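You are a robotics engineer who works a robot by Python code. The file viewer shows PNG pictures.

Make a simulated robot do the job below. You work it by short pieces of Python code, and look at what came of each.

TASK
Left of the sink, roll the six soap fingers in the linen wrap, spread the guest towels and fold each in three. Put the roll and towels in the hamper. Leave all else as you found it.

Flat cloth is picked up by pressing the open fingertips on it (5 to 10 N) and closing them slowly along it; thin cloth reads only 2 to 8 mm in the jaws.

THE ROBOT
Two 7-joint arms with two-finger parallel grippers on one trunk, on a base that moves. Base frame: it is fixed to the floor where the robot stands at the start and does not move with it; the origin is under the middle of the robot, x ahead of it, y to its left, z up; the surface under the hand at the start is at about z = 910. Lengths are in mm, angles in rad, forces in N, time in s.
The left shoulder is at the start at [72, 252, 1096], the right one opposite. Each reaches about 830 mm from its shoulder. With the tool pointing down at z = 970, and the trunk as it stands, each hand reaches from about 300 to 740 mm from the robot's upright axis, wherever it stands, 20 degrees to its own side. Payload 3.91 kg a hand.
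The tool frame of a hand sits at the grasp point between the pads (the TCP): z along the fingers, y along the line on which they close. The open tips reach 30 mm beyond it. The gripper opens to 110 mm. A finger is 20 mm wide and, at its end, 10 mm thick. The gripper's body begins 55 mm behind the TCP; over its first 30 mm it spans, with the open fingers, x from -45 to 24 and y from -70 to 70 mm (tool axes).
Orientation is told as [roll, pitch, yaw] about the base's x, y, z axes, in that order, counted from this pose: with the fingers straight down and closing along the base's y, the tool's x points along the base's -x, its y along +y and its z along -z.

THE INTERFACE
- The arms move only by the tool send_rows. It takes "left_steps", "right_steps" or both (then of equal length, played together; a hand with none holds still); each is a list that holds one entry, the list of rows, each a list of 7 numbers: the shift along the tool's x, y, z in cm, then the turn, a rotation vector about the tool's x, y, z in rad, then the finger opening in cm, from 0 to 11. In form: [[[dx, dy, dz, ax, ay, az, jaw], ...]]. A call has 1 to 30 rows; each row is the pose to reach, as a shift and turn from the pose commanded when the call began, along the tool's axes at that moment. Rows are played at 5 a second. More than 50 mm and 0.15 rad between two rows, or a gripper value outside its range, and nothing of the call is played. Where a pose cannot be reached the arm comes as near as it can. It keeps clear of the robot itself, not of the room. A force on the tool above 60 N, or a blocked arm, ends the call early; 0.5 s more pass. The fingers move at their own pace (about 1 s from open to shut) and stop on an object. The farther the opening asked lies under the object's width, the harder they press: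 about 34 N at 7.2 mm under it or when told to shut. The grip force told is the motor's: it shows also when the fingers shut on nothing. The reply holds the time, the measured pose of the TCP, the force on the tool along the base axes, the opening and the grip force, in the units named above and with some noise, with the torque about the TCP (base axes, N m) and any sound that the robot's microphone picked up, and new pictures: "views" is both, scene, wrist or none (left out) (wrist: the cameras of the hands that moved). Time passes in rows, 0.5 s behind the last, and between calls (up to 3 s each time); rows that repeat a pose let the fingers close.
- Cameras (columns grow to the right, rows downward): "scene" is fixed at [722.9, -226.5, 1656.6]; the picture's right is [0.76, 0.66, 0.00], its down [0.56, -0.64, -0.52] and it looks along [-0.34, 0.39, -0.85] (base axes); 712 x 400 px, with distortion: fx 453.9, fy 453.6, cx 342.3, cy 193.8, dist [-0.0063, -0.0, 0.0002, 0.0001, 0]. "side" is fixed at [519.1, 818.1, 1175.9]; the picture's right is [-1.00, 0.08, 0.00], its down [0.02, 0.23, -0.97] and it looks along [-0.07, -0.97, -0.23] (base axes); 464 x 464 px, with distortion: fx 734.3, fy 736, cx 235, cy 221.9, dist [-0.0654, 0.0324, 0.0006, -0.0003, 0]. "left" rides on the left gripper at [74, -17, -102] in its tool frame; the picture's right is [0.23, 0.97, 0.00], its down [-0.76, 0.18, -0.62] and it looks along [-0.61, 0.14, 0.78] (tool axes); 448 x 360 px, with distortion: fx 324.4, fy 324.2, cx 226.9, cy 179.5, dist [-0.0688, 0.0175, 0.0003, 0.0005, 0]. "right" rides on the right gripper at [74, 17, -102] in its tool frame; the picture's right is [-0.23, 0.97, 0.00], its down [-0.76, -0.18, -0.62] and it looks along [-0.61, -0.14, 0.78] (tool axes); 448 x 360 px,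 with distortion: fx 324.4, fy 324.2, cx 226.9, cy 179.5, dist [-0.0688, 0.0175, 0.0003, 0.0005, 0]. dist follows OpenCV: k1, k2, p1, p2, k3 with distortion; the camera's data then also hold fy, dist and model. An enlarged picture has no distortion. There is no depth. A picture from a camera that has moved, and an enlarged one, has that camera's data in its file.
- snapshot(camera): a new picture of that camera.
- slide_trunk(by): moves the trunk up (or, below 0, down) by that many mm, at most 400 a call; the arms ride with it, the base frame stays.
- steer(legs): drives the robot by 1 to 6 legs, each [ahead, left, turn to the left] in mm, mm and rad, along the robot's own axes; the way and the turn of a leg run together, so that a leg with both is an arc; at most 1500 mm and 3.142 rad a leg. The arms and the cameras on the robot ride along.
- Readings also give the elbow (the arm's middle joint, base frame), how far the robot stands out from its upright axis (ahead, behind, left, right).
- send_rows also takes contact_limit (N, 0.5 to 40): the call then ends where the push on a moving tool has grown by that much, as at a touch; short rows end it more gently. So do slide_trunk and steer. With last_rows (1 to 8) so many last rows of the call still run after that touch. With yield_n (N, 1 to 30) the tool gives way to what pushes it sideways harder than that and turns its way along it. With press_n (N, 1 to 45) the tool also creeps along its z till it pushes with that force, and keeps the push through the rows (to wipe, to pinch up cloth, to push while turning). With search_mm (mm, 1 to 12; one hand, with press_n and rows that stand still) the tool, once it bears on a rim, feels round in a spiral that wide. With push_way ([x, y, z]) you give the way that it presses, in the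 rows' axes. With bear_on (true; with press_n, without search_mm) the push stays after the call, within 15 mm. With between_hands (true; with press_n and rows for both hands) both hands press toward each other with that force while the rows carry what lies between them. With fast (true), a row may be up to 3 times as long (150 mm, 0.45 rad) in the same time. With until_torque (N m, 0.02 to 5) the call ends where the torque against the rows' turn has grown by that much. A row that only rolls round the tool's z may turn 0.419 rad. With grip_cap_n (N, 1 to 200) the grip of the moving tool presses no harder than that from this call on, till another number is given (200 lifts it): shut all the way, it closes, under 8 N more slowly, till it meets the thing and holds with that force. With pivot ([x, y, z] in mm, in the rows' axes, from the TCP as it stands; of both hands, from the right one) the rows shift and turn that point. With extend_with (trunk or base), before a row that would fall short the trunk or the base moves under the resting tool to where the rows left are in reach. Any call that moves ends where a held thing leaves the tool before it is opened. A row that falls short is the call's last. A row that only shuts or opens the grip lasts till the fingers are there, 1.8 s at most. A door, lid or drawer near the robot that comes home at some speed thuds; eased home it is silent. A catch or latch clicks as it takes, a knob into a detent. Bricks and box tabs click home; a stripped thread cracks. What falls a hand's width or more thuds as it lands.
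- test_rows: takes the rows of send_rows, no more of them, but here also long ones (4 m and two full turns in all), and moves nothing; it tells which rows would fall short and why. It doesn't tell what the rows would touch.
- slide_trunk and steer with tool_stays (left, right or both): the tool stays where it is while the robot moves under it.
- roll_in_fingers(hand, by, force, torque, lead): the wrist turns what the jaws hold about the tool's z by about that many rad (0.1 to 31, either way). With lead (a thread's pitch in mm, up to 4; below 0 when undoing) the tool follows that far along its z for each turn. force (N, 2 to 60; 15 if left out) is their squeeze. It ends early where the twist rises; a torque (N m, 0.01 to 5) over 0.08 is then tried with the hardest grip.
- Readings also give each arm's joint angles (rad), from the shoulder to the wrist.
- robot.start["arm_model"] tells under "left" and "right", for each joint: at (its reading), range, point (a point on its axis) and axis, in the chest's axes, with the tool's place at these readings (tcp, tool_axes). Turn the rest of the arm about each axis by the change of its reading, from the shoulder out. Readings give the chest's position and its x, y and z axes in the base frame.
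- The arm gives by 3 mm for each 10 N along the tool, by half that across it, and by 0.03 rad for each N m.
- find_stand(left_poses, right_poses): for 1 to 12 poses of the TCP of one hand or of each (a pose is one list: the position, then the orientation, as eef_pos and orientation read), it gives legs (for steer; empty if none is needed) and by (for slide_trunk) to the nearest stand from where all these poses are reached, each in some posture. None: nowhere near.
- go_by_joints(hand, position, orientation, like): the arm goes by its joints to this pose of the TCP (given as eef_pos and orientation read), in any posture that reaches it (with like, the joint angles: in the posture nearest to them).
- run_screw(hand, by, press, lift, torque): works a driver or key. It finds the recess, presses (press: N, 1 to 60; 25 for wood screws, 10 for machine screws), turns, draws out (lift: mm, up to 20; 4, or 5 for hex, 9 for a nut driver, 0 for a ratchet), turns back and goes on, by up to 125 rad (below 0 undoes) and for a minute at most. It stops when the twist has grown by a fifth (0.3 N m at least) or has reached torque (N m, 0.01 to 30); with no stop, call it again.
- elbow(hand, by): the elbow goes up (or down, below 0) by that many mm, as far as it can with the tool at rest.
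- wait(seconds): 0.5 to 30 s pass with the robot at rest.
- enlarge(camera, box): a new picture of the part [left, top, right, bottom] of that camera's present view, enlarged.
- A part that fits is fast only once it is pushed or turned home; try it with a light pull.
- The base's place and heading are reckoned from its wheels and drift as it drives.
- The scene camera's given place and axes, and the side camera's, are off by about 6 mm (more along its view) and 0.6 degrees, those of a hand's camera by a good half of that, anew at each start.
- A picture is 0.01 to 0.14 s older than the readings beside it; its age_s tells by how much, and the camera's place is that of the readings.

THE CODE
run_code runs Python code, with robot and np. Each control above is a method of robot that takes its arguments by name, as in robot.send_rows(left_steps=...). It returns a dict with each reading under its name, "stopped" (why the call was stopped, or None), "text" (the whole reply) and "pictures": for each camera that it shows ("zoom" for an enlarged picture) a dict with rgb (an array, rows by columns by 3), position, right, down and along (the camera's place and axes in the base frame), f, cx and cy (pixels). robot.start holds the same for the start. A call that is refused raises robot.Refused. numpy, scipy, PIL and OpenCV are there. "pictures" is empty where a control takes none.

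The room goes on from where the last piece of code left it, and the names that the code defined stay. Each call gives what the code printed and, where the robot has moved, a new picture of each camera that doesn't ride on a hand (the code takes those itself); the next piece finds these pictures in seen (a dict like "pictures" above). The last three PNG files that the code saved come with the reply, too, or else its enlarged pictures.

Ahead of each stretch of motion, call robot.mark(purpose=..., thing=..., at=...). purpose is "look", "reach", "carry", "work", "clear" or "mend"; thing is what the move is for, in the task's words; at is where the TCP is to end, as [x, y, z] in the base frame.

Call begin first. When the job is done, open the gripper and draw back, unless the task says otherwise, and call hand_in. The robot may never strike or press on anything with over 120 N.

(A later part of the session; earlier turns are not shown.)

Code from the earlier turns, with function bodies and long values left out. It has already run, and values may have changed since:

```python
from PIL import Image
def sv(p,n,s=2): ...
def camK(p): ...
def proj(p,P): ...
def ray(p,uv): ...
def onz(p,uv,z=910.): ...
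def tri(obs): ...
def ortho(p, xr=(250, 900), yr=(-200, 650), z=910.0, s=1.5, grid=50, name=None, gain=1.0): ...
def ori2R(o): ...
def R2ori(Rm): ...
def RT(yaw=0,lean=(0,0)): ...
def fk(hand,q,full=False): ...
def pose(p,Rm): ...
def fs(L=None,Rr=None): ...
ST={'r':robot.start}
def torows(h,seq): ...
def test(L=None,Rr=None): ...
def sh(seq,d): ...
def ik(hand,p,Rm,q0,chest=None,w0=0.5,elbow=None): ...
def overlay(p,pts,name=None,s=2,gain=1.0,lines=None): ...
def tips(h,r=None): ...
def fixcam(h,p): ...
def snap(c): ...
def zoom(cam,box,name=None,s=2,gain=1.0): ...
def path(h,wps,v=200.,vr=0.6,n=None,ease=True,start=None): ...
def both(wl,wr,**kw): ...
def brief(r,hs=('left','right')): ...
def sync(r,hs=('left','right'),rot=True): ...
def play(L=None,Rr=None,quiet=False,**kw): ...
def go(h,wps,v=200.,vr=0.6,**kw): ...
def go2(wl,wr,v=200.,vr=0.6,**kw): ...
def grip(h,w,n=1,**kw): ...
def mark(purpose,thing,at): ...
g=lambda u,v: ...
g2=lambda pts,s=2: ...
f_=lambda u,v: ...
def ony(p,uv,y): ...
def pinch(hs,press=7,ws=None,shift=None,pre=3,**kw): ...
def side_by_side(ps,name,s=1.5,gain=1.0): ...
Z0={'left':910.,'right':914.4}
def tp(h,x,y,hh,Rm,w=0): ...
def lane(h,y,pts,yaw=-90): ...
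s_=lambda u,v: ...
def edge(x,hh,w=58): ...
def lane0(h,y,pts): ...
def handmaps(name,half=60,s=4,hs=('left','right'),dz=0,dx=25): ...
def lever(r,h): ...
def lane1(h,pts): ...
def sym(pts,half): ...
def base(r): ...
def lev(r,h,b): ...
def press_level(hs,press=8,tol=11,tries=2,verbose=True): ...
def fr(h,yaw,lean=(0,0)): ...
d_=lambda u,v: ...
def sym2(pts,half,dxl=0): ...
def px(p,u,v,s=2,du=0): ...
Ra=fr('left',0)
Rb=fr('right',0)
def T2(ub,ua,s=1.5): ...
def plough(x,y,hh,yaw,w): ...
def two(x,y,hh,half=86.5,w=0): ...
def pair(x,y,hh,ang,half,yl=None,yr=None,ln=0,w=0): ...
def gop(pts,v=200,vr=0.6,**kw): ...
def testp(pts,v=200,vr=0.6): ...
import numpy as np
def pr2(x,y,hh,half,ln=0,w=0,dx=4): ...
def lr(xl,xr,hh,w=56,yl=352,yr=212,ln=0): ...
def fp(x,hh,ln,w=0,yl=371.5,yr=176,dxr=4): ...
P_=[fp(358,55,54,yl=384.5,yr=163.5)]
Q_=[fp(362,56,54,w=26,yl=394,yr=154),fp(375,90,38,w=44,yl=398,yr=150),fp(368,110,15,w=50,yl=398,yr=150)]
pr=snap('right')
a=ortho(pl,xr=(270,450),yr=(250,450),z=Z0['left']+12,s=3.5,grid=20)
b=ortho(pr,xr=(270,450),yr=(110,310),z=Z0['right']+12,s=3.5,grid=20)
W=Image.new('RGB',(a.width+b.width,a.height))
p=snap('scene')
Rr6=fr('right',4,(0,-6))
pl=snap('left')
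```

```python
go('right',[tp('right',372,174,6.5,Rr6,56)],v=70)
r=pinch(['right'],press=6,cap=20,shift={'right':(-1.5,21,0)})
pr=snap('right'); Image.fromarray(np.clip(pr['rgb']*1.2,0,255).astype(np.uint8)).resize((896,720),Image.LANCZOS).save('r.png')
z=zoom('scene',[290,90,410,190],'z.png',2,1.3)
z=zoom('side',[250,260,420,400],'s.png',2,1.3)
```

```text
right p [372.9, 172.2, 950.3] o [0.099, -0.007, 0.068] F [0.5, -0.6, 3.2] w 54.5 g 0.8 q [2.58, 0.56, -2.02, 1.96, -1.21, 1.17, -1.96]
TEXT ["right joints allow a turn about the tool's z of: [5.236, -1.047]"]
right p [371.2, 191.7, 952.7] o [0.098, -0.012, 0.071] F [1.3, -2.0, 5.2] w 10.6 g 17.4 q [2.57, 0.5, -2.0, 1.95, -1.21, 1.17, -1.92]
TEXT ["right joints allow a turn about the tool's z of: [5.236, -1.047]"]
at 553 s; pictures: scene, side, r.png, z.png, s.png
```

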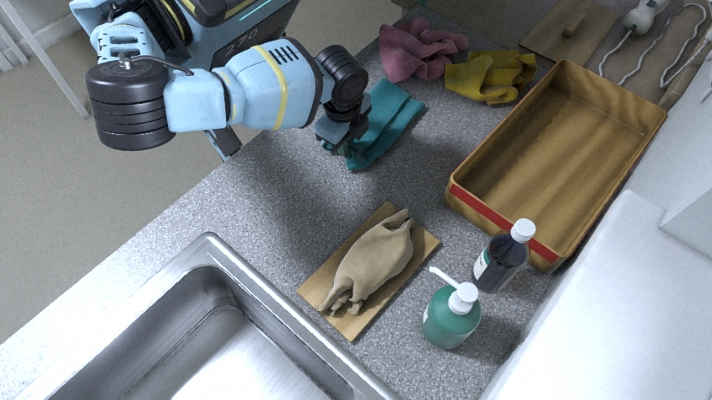

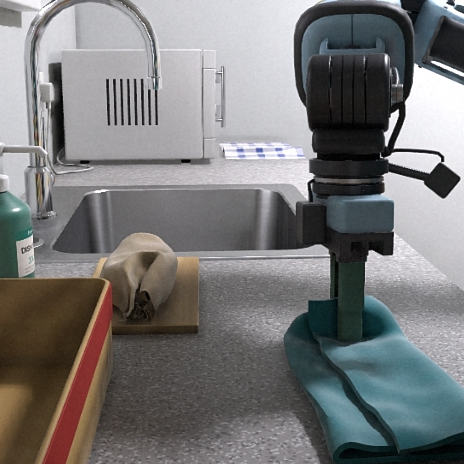

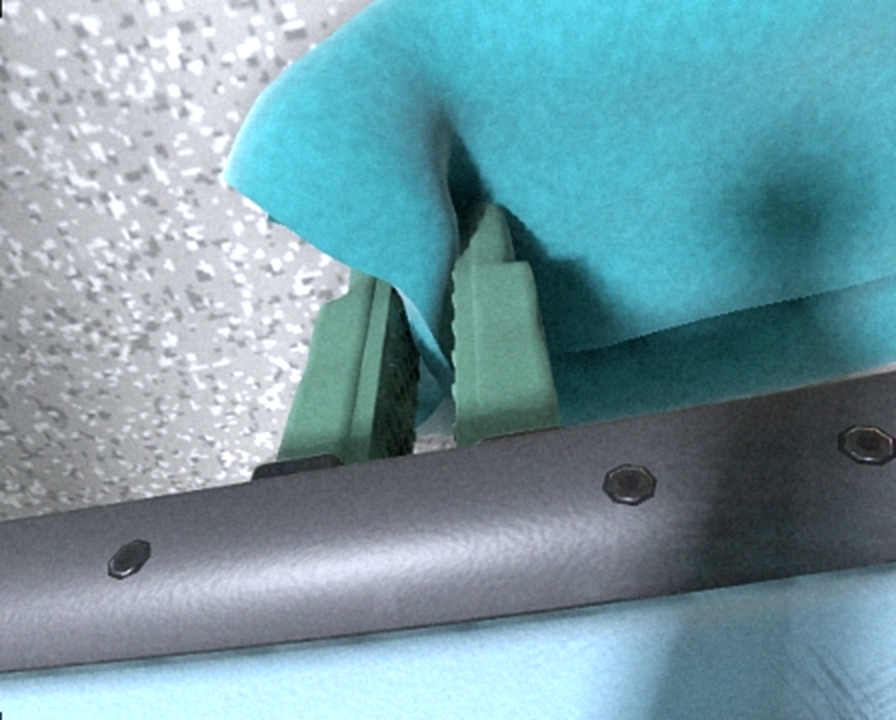

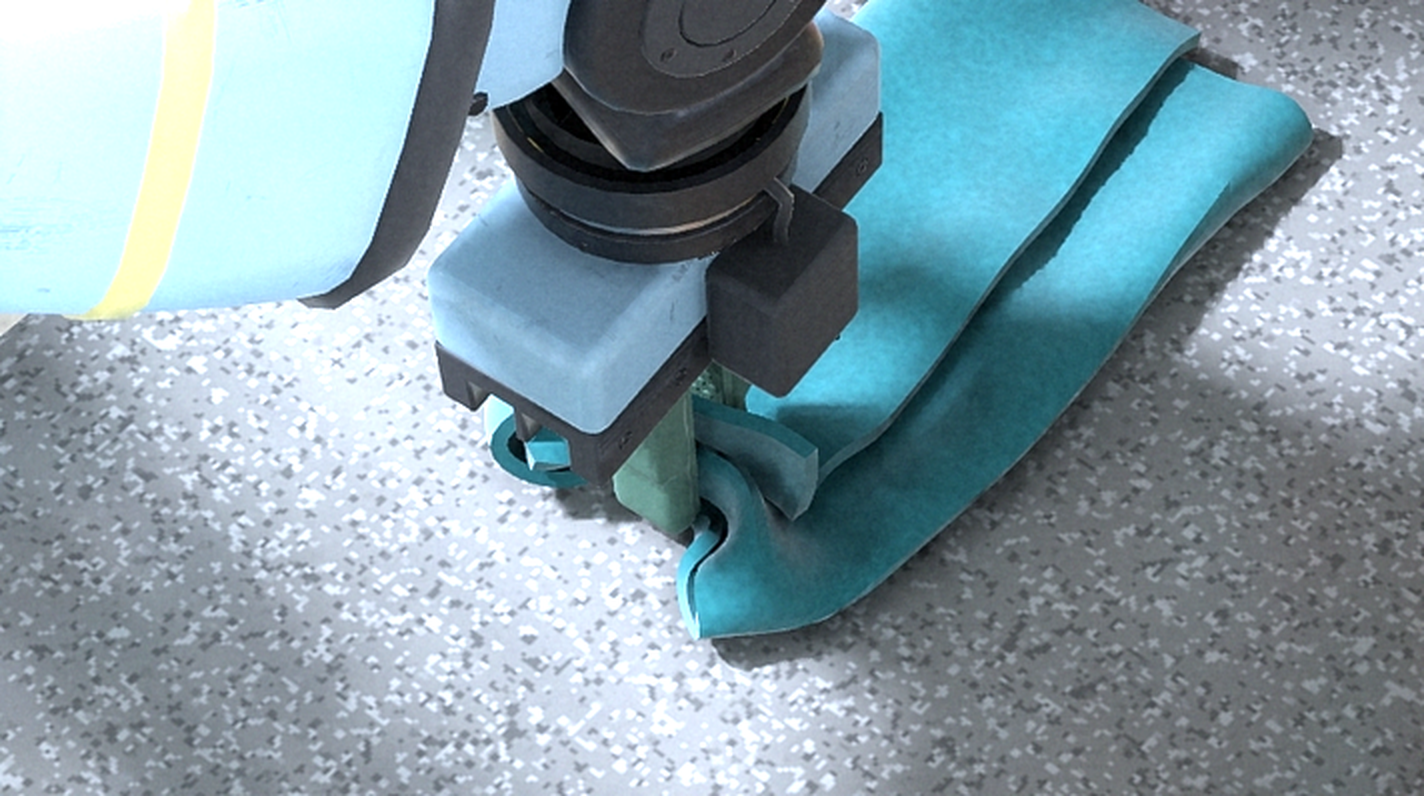

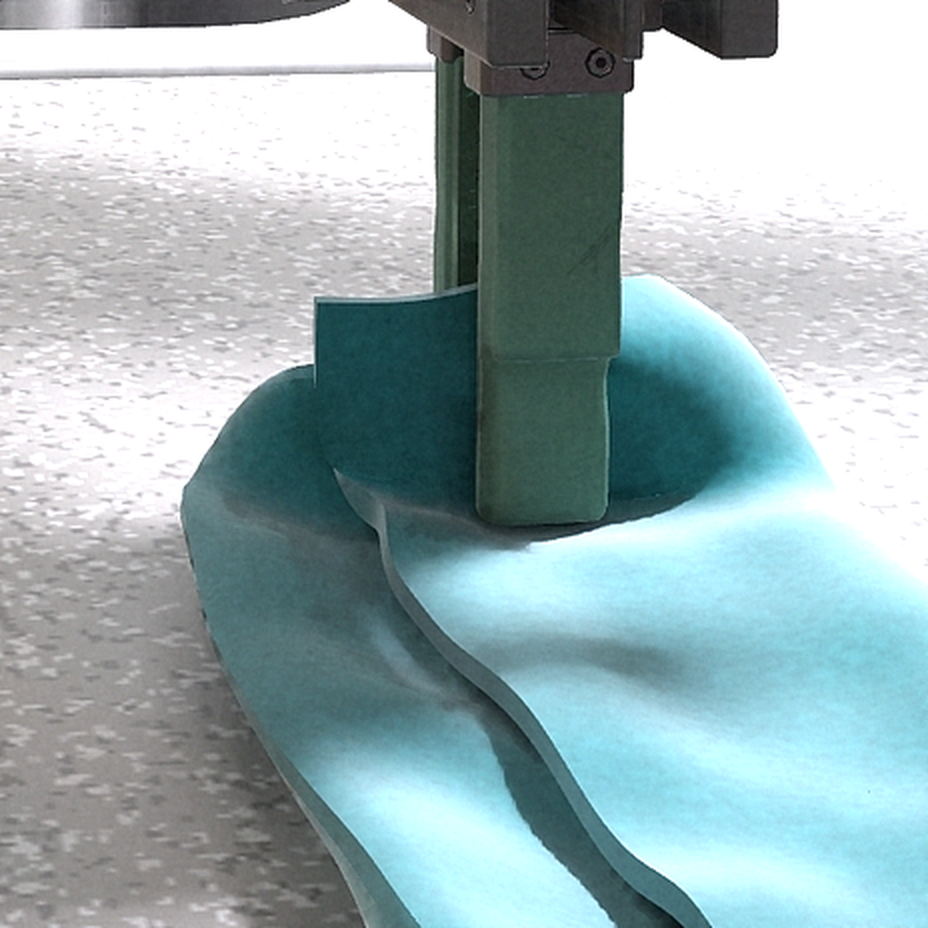

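```python
Rr0=fr('right',0,(0,-6))
W_=[tp('right',371,188,17,Rr6,0),tp('right',371,120,19,Rr6,0),tp('right',371,-25,19,Rr0,0),tp('right',371,-45,10,Rr0,0)]
print(test(None,path('right',W_,v=130)))
mark('carry','teal guest towel',W_[-1][0])
go('right',W_,v=130)
z=zoom('scene',[200,120,400,290],'z.png',2,1.2)
pr=snap('right'); Image.fromarray(np.clip(pr['rgb']*1.2,0,255).astype(np.uint8)).resize((896,720),Image.LANCZOS).save('r.png')
```

```text
every row is in reach
right p [370.0, -47.3, 952.9] o [0.098, -0.007, 0.005] F [0.3, 0.9, 3.4] w 10.3 g 19.1 q [2.59, 1.17, -2.02, 2.0, -1.33, 1.43, -2.37]
TEXT ["right joints allow a turn about the tool's z of: [5.411, -0.524]"]
at 555 s; pictures: scene, side, z.png, r.png
```

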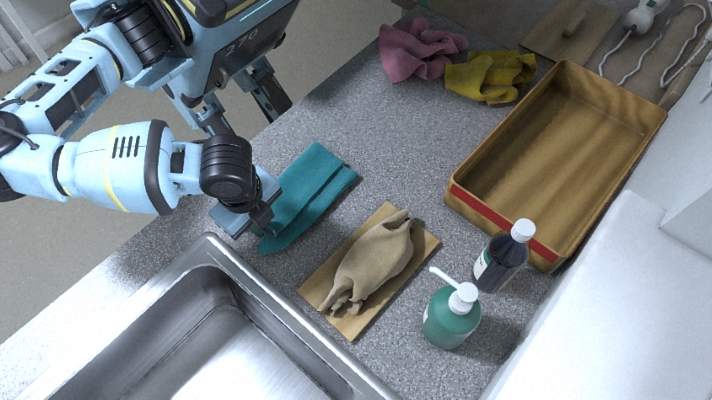

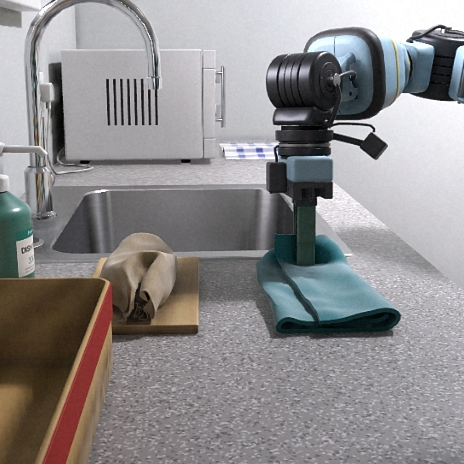

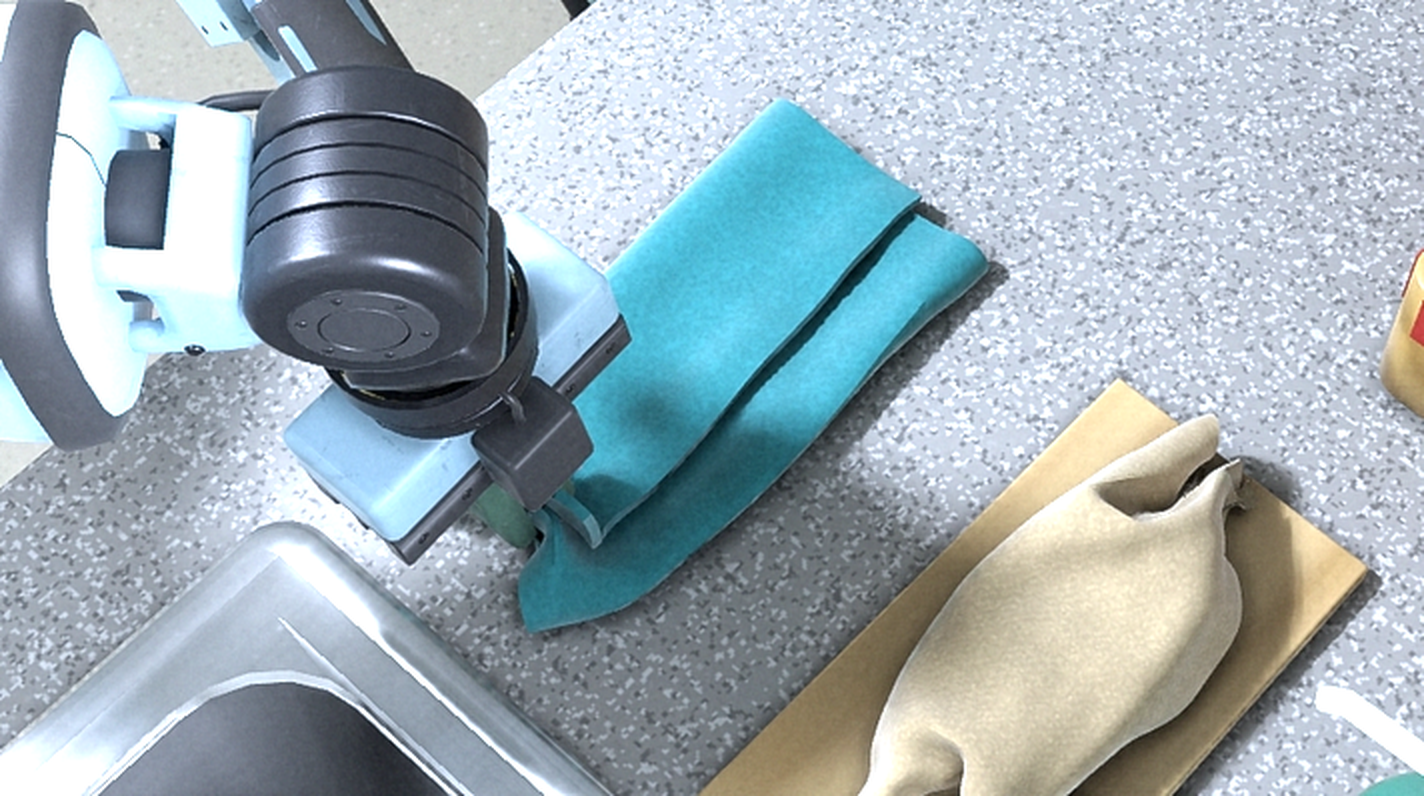

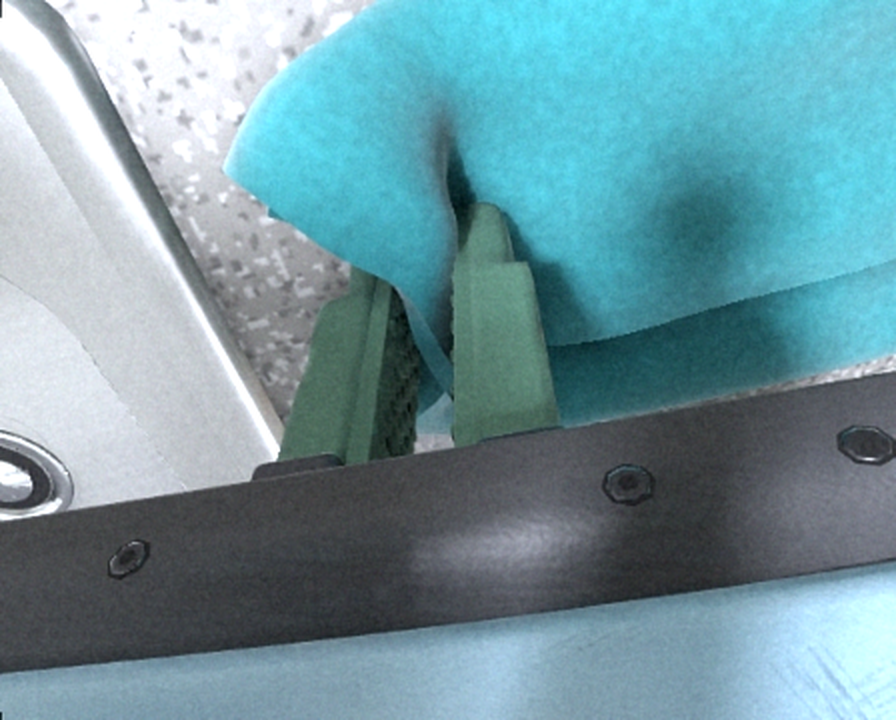

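```python
z=zoom('scene',[365,5,485,100],'z.png',2,1.8)
ortho(z,xr=(170,420),yr=(390,700),z=920,s=4,grid=20,name='o.png',gain=1.8)
pl=snap('left')
ortho(pl,xr=(270,450),yr=(390,700),z=918,s=4,grid=20,name='l.png',gain=1.3)
```

```text
at 555 s; pictures: z.png, o.png, l.png
```

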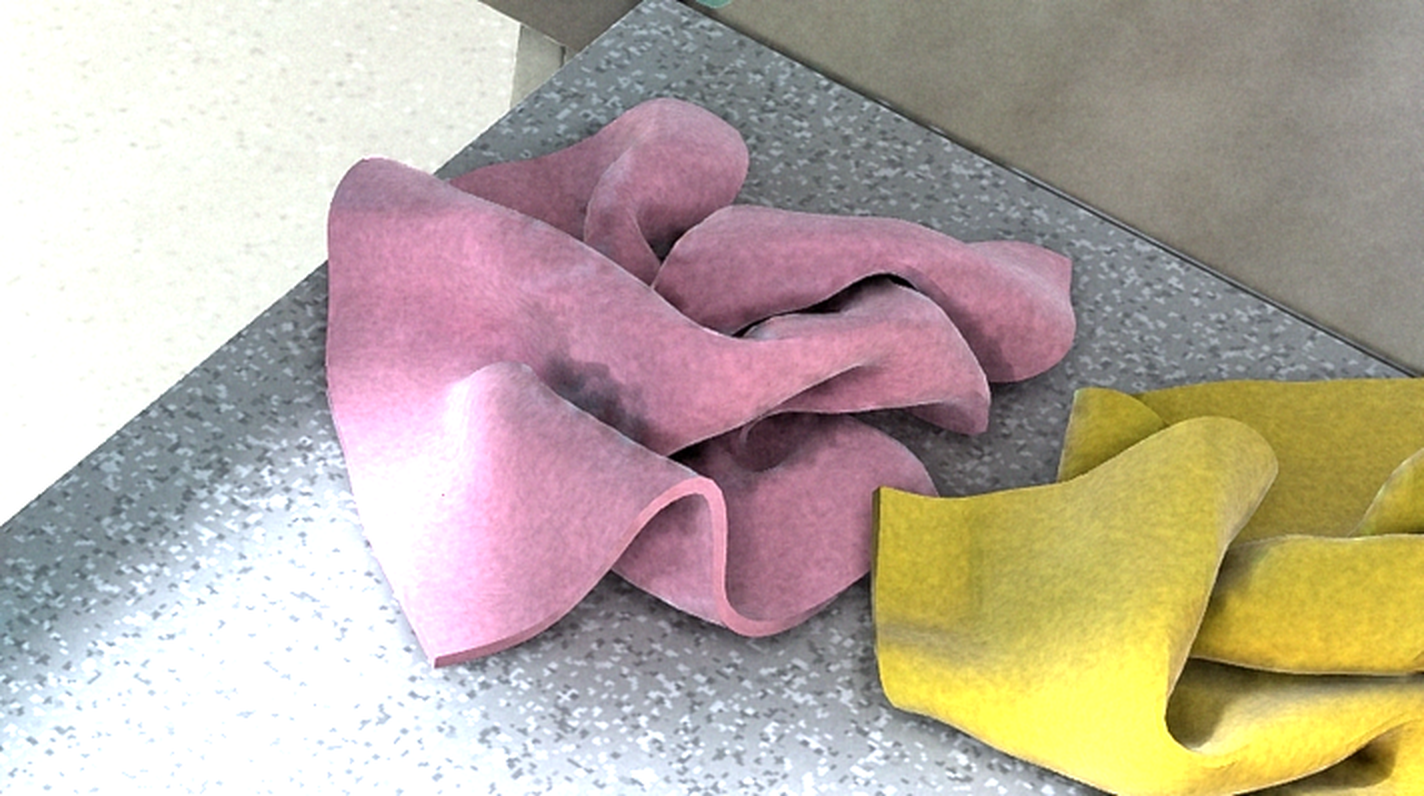

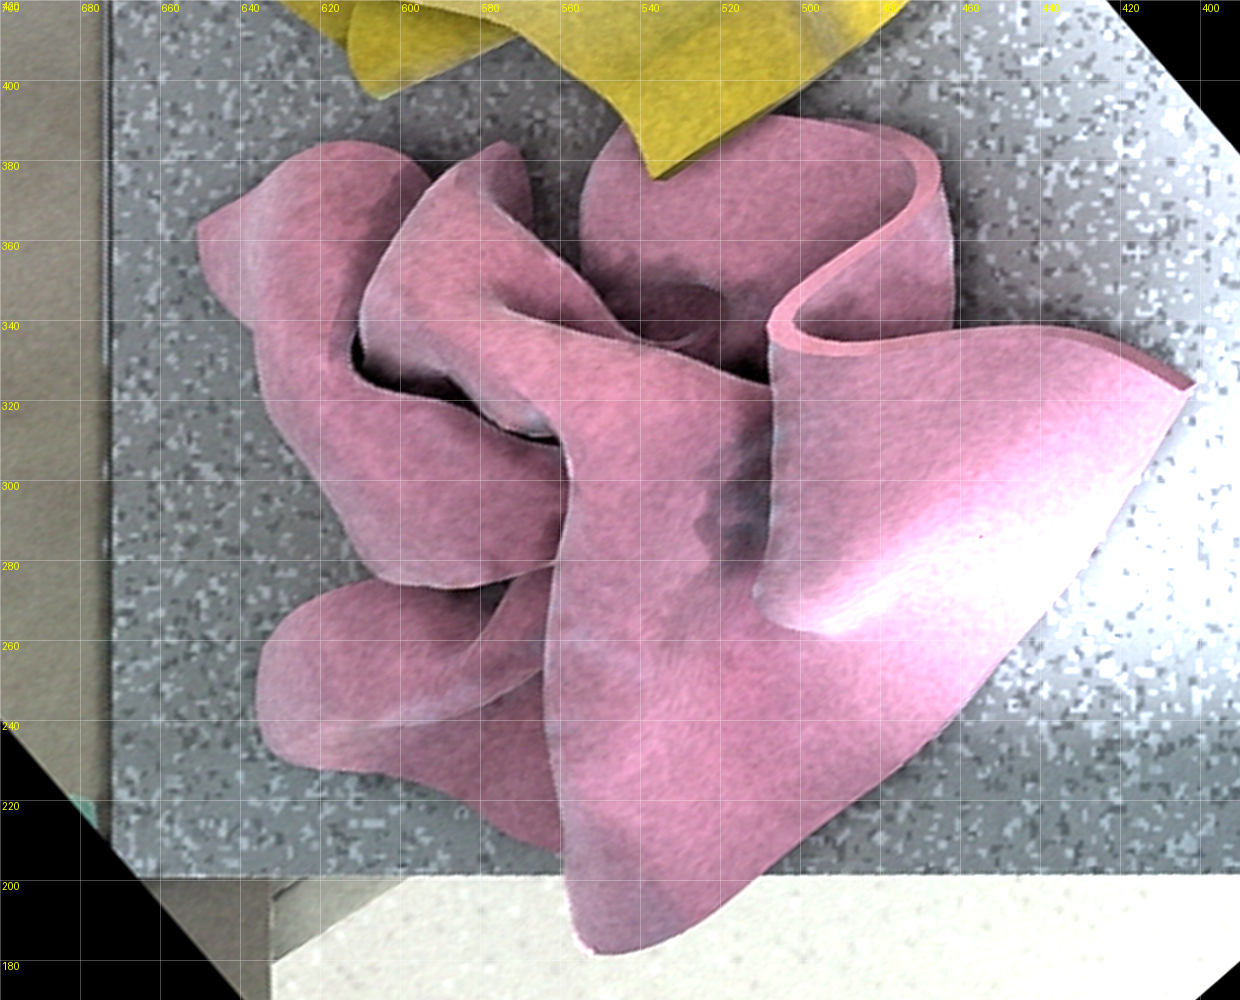

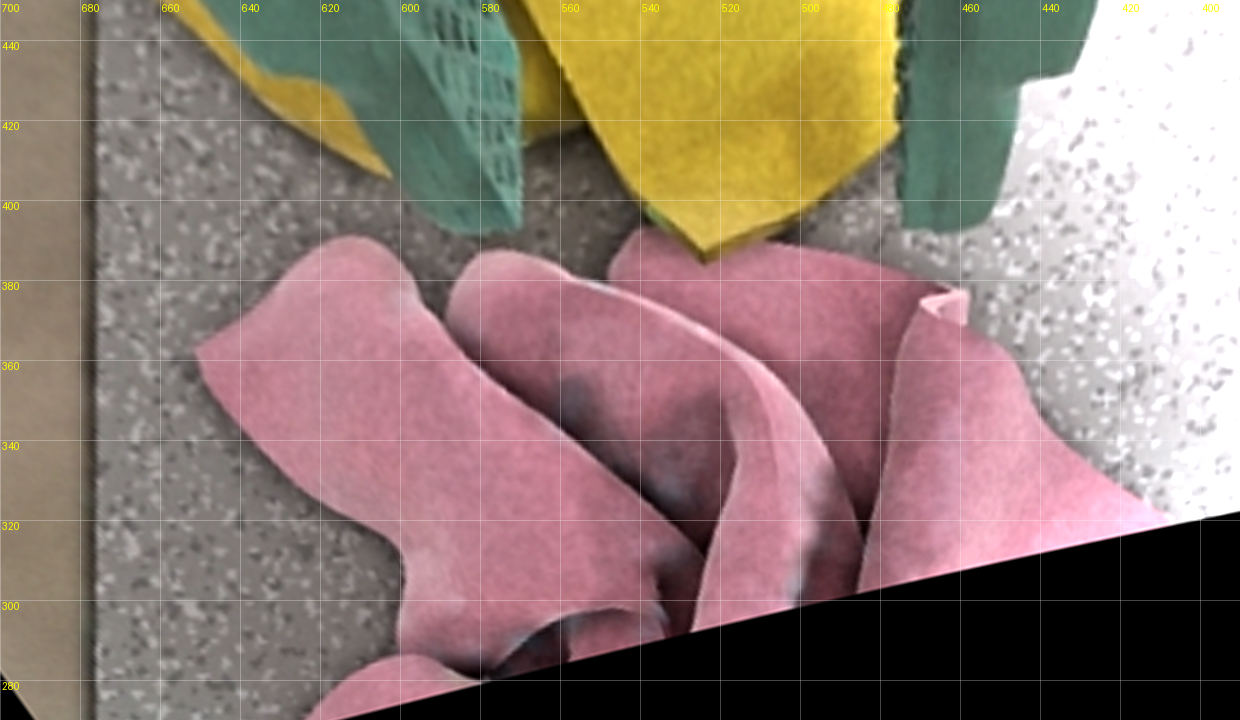

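```python
z1=zoom('scene',[372,8,442,62],'z.png',2,2.0)
z2=zoom('scene',[410,25,480,85],'o.png',2,2.0)
z3=zoom('left',[110,0,380,140],'l.png',2,1.3)
```

```text
at 555 s; pictures: z.png, o.png, l.png
```

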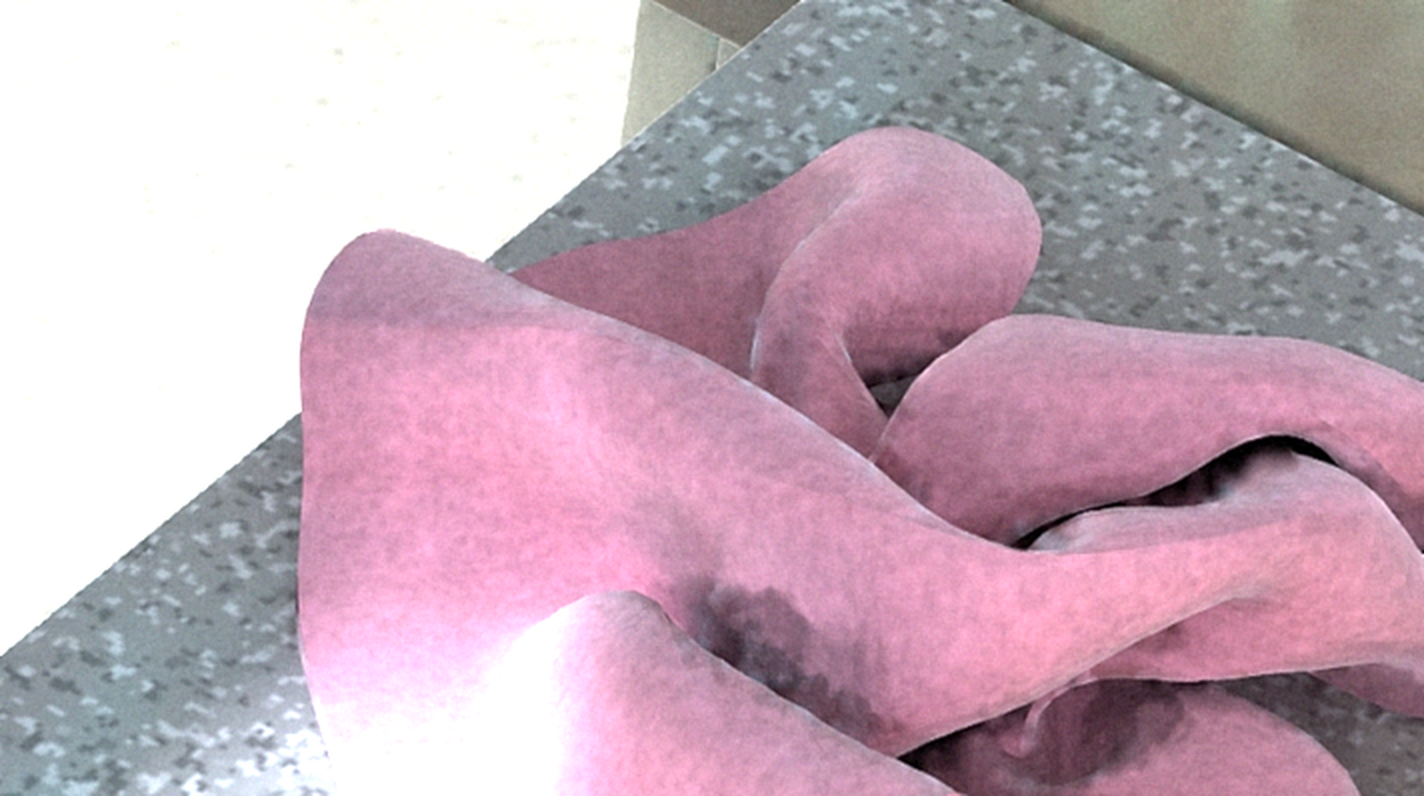

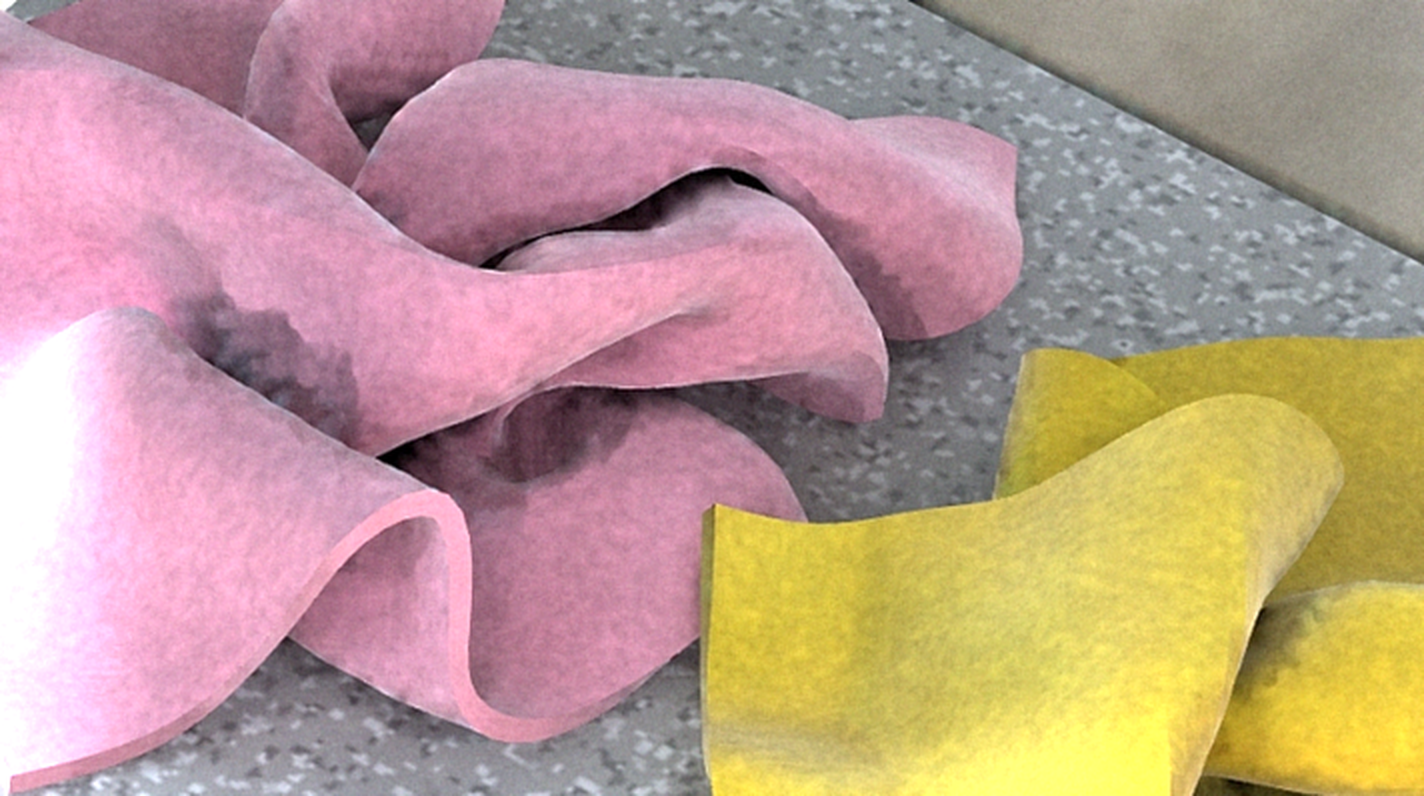

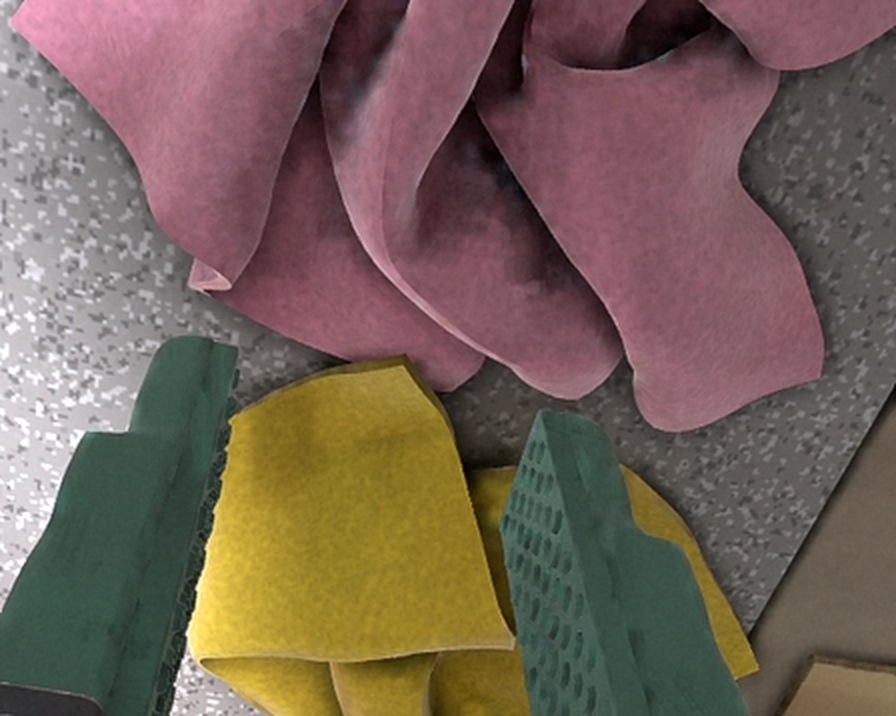

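```python
mark('clear','teal guest towel',tp('right',371,-68,60,Rr0)[0])
go('right',[tp('right',371,-66,13,Rr0,54),tp('right',371,-68,62,Rr0,54)],v=90,quiet=True)
Ry=fr('right',14)
mark('reach','pink guest towel',tp('right',322,420,40,Ry)[0])
go2([tp('left',280,515,175,Ra,40),tp('left',235,530,170,Ra,36)],[tp('right',355,20,105,Rb,48),tp('right',325,340,85,Ry,36)],v=260)
r=robot.steer(legs=[[0,70,0]]); sync(r,rot=False); brief(r); print(r['text'][-500:])
z=zoom('scene',[200,120,400,290],'z.png',2,1.2)
pl=snap('left');pr=snap('right')
Image.fromarray(np.clip(np.hstack([pl['rgb'],pr['rgb']])*1.25,0,255).astype(np.uint8)).resize((1792,720),Image.LANCZOS).save('r.png')
```

```text
left p [235.0, 529.4, 1107.4] o [0.019, -0.002, 0.002] F [0.5, 0.0, -0.6] w 37.4 g 0.1 q [2.74, 1.04, -1.51, 2.3, 2.22, -1.81, 1.34]
right p [324.0, 341.3, 1026.6] o [-0.003, 0.0, 0.246] F [0.6, -0.4, 0.0] w 35.5 g 0.1 q [2.57, 0.08, -1.7, 1.68, -1.11, 1.44, -1.85]
TEXT ["left joints allow a turn about the tool's z of: [4.363, -1.745]", "right joints allow a turn about the tool's z of: [2.618, -1.222]"]
left p [234.7, 598.8, 1107.3] o [0.019, -0.002, 0.002] F [0.1, 0.0, -0.6] w 37.4 g 0.2 q [2.74, 1.04, -1.51, 2.3, 2.22, -1.81, 1.34]
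right p [324.3, 410.1, 1026.7] o [-0.003, 0.0, 0.246] F [0.3, -0.1, -0.1] w 35.5 g 0.1 q [2.57, 0.08, -1.7, 1.68, -1.11, 1.44, -1.85]
ation: [-0.003, 0.0, 0.246]
right_force: [0.3, -0.1, -0.1]
right_torque: [0.01, 0.06, -0.02]
right_width: 35.5
right_grip_force: 0.1
right_joint angles: [2.573, 0.077, -1.705, 1.679, -1.107, 1.44, -1.852]
right_elbow: [287.1, 104.9, 1244.1]
trunk travel left (down, up): [-359.0, 155.0]
robot x, y, heading: [-84.2, 349.9, -0.004]
stands out: [460.0, 300.0, 590.0, 320.0]
chest position: [-29.1, 354.5, 1104.8]
chest axes: [[0.8648, -0.0015, -0.502], [0.0015, 1.0, -0.0004], [0.502, -0.0004, 0.8648]]
at 562 s; pictures: scene, side, z.png, r.png
```

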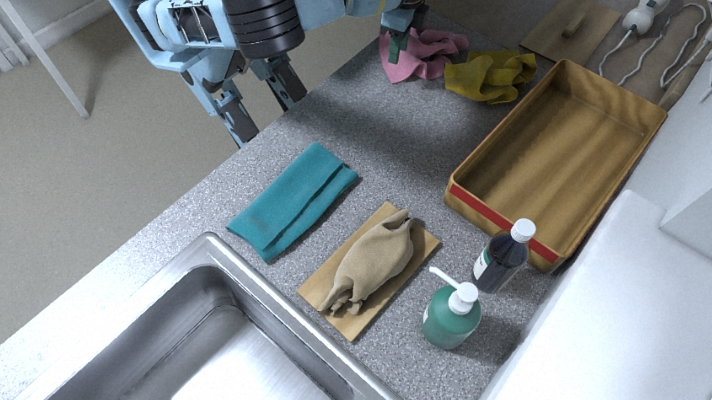

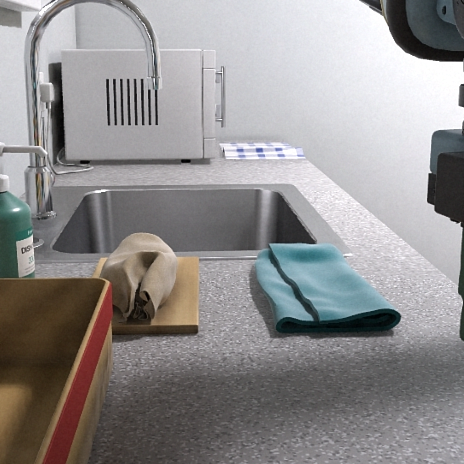

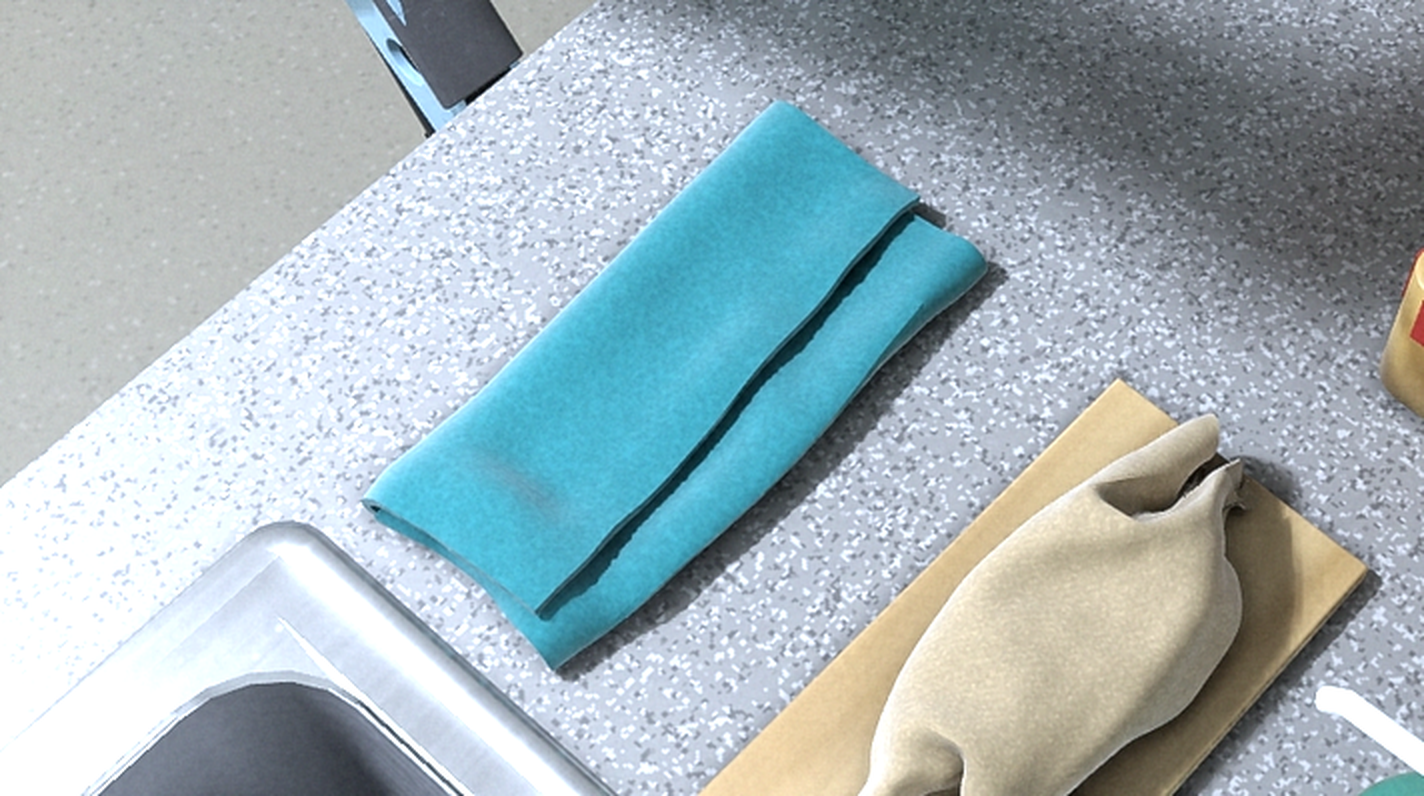

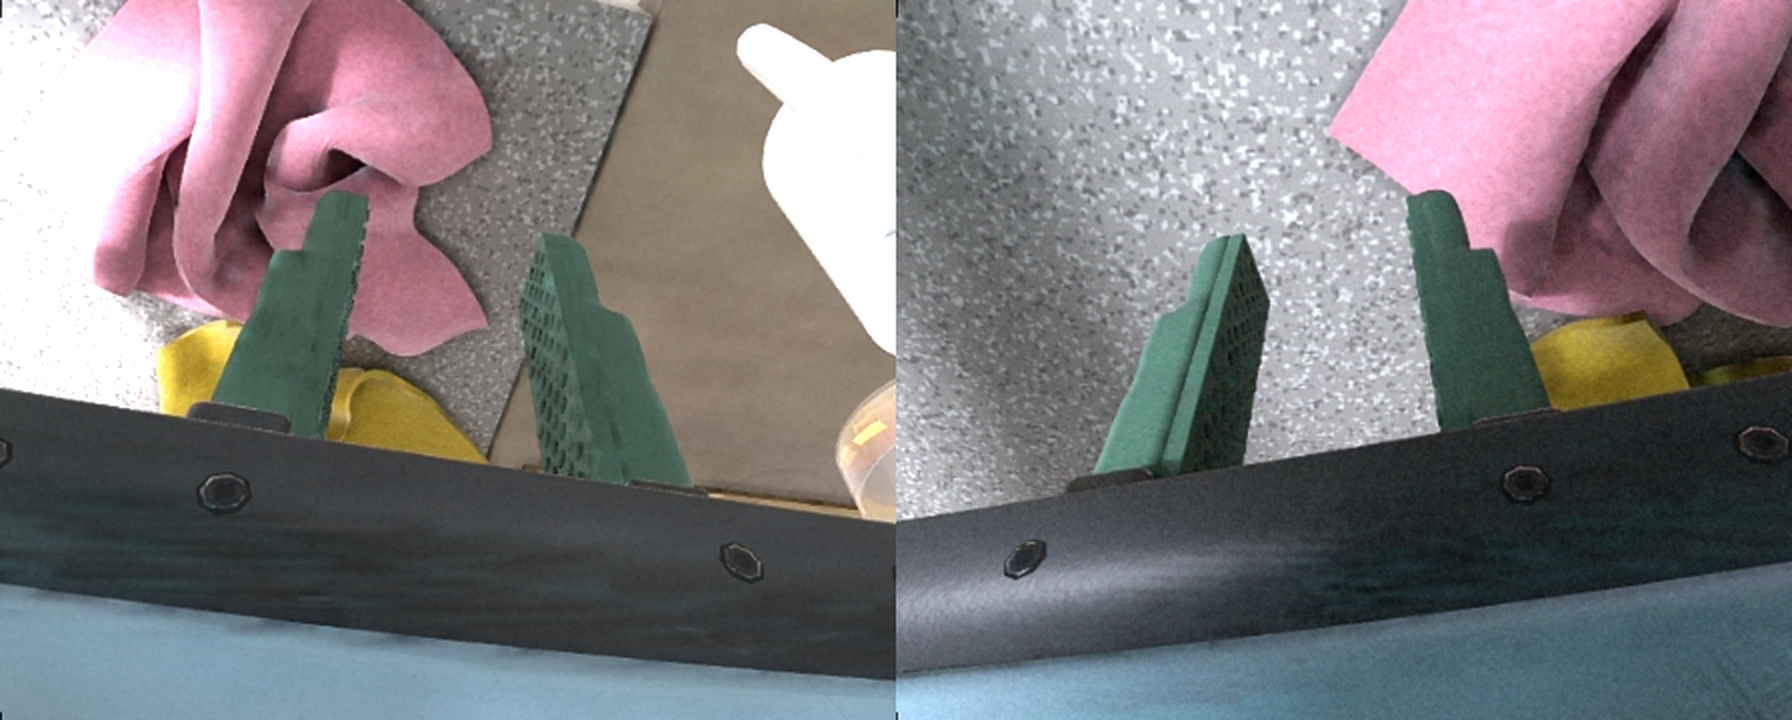

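```python
r=ST['r']; print(r['left_elbow'],r['right_elbow'])
for nm,uv in (('spout',(752/2,45/2)),('body edge',(765/2,160/2)),('body2',(880/2,345/2)),('glass',(838/2,450/2))):
    print(nm,[np.round(onz(pl,uv,zz)[0]).tolist() for zz in (905,960,1010,1060)])
print('A',[np.round(onz(pr,((1329-896)/2,133/2),Z0['right']+zz)[0],1).tolist() for zz in (2,6,10)])
z=zoom('left',[300,0,448,270],'l.png',2,0.8)
ortho(pr,xr=(260,400),yr=(370,540),z=Z0['right']+4,s=5,grid=20,name='o.png',gain=1.3)
z=zoom('scene',[420,0,712,130],'z.png',2,1.6)
```

```text
[144.0, 876.9, 1212.1] [287.1, 104.9, 1244.1]
spout [[197.0, 731.0, 905.0], [190.0, 704.0, 960.0], [185.0, 679.0, 1010.0], [179.0, 654.0, 1060.0]]
body edge [[244.0, 764.0, 905.0], [229.0, 730.0, 960.0], [215.0, 700.0, 1010.0], [202.0, 670.0, 1060.0]]
body2 [[333.0, 896.0, 905.0], [302.0, 839.0, 960.0], [274.0, 787.0, 1010.0], [245.0, 735.0, 1060.0]]
glass [[422.0, 927.0, 905.0], [375.0, 864.0, 960.0], [332.0, 807.0, 1010.0], [289.0, 750.0, 1060.0]]
A [[324.8, 406.8, 916.4], [323.4, 407.0, 920.4], [322.0, 407.1, 924.4]]
at 562 s; pictures: l.png, o.png, z.png
```

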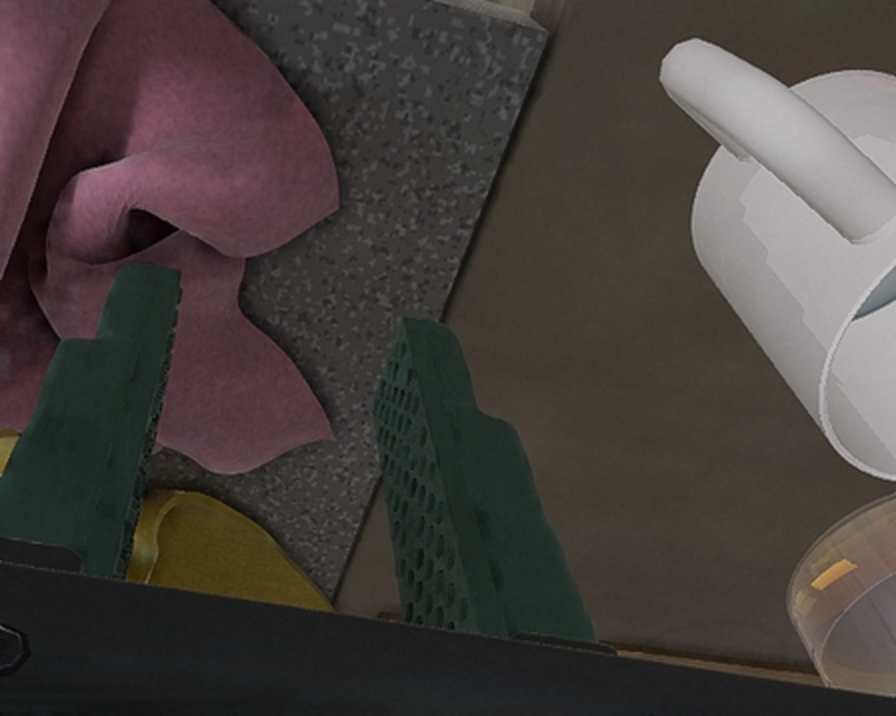

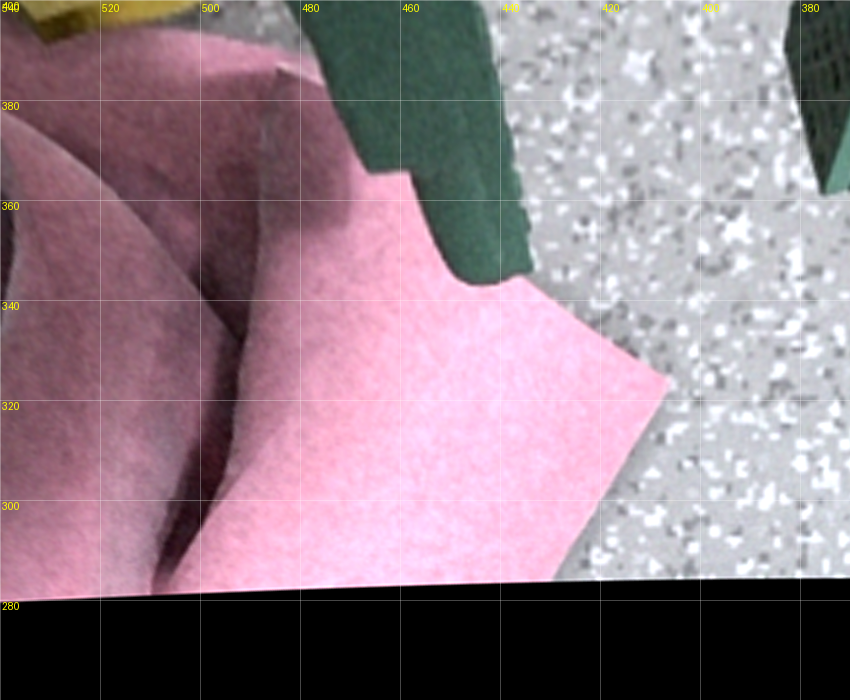

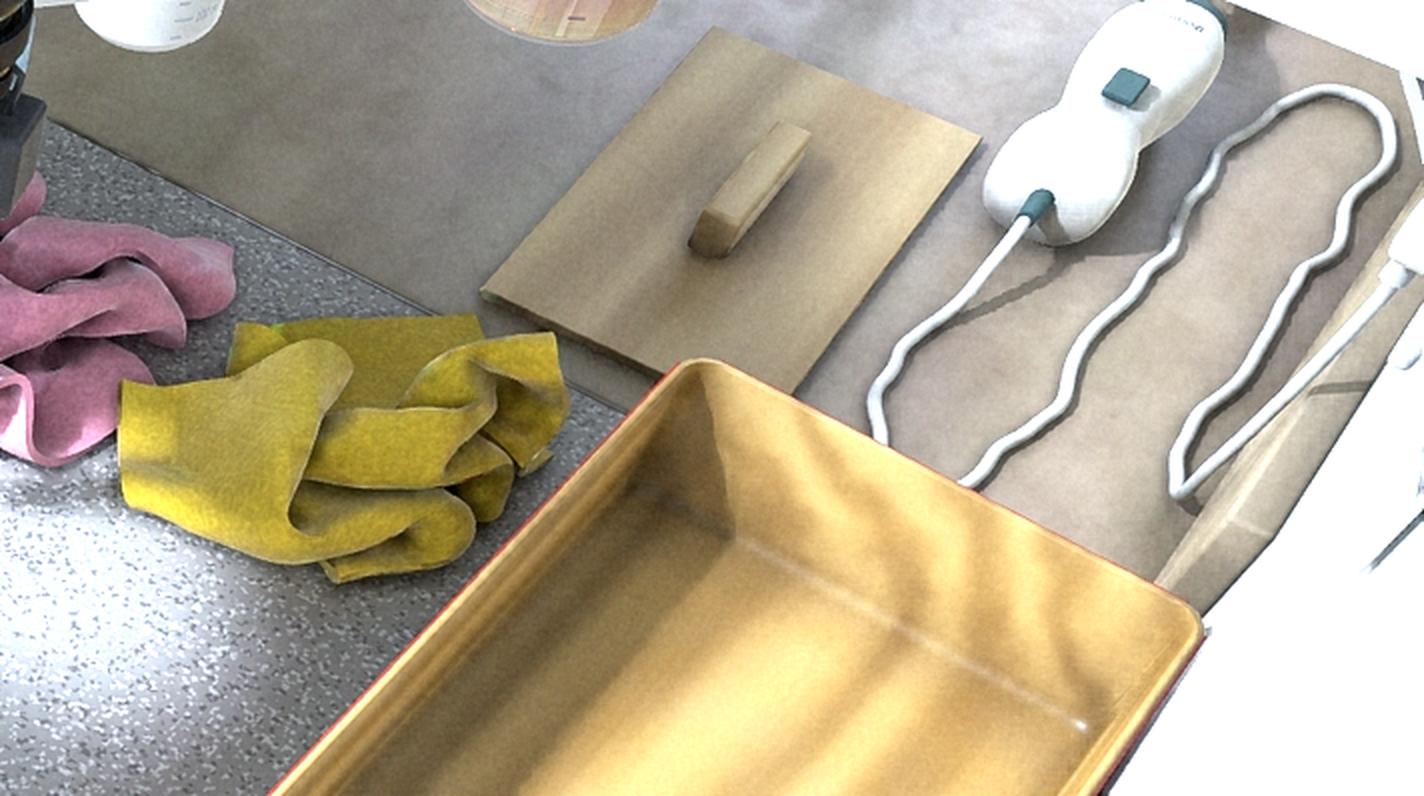

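```python
Ry=fr('right',12)
mark('reach','pink guest towel',tp('right',318.5,431,3,Ry)[0])
go2([tp('left',262,590,165,Ra,36),tp('left',262,590,165,Ra,36)],[tp('right',319,429,30,Ry,36),tp('right',318.5,431,4.5,Ry,36)],v=110)
r=pinch(['right'],press=7,cap=20)
pr=snap('right'); Image.fromarray(np.clip(pr['rgb']*1.2,0,255).astype(np.uint8)).resize((896,720),Image.LANCZOS).save('r.png')
z=zoom('scene',[360,5,480,100],'z.png',2,1.8)
```

```text
left p [261.4, 589.0, 1104.9] o [0.021, -0.002, 0.002] F [0.2, 0.1, -0.5] w 37.4 g 0.1 q [2.69, 0.98, -1.53, 2.22, 2.16, -1.8, 1.31]
right p [318.7, 431.6, 949.8] o [-0.003, 0.002, 0.209] F [0.6, -0.2, 1.2] w 35.5 g 0.1 q [2.47, -0.0, -1.81, 1.69, -1.21, 1.31, -1.75]
TEXT ["left joints allow a turn about the tool's z of: [4.363, -1.745]", "right joints allow a turn about the tool's z of: [3.142, -1.222]"]
right p [318.7, 432.0, 947.7] o [0.0, 0.0, 0.213] F [0.2, 0.1, 6.9] w 0.0 g 25.7 q [2.46, -0.0, -1.81, 1.69, -1.22, 1.31, -1.75]
TEXT ["right joints allow a turn about the tool's z of: [3.316, -1.222]"]
at 566 s; pictures: scene, side, r.png, z.png
```

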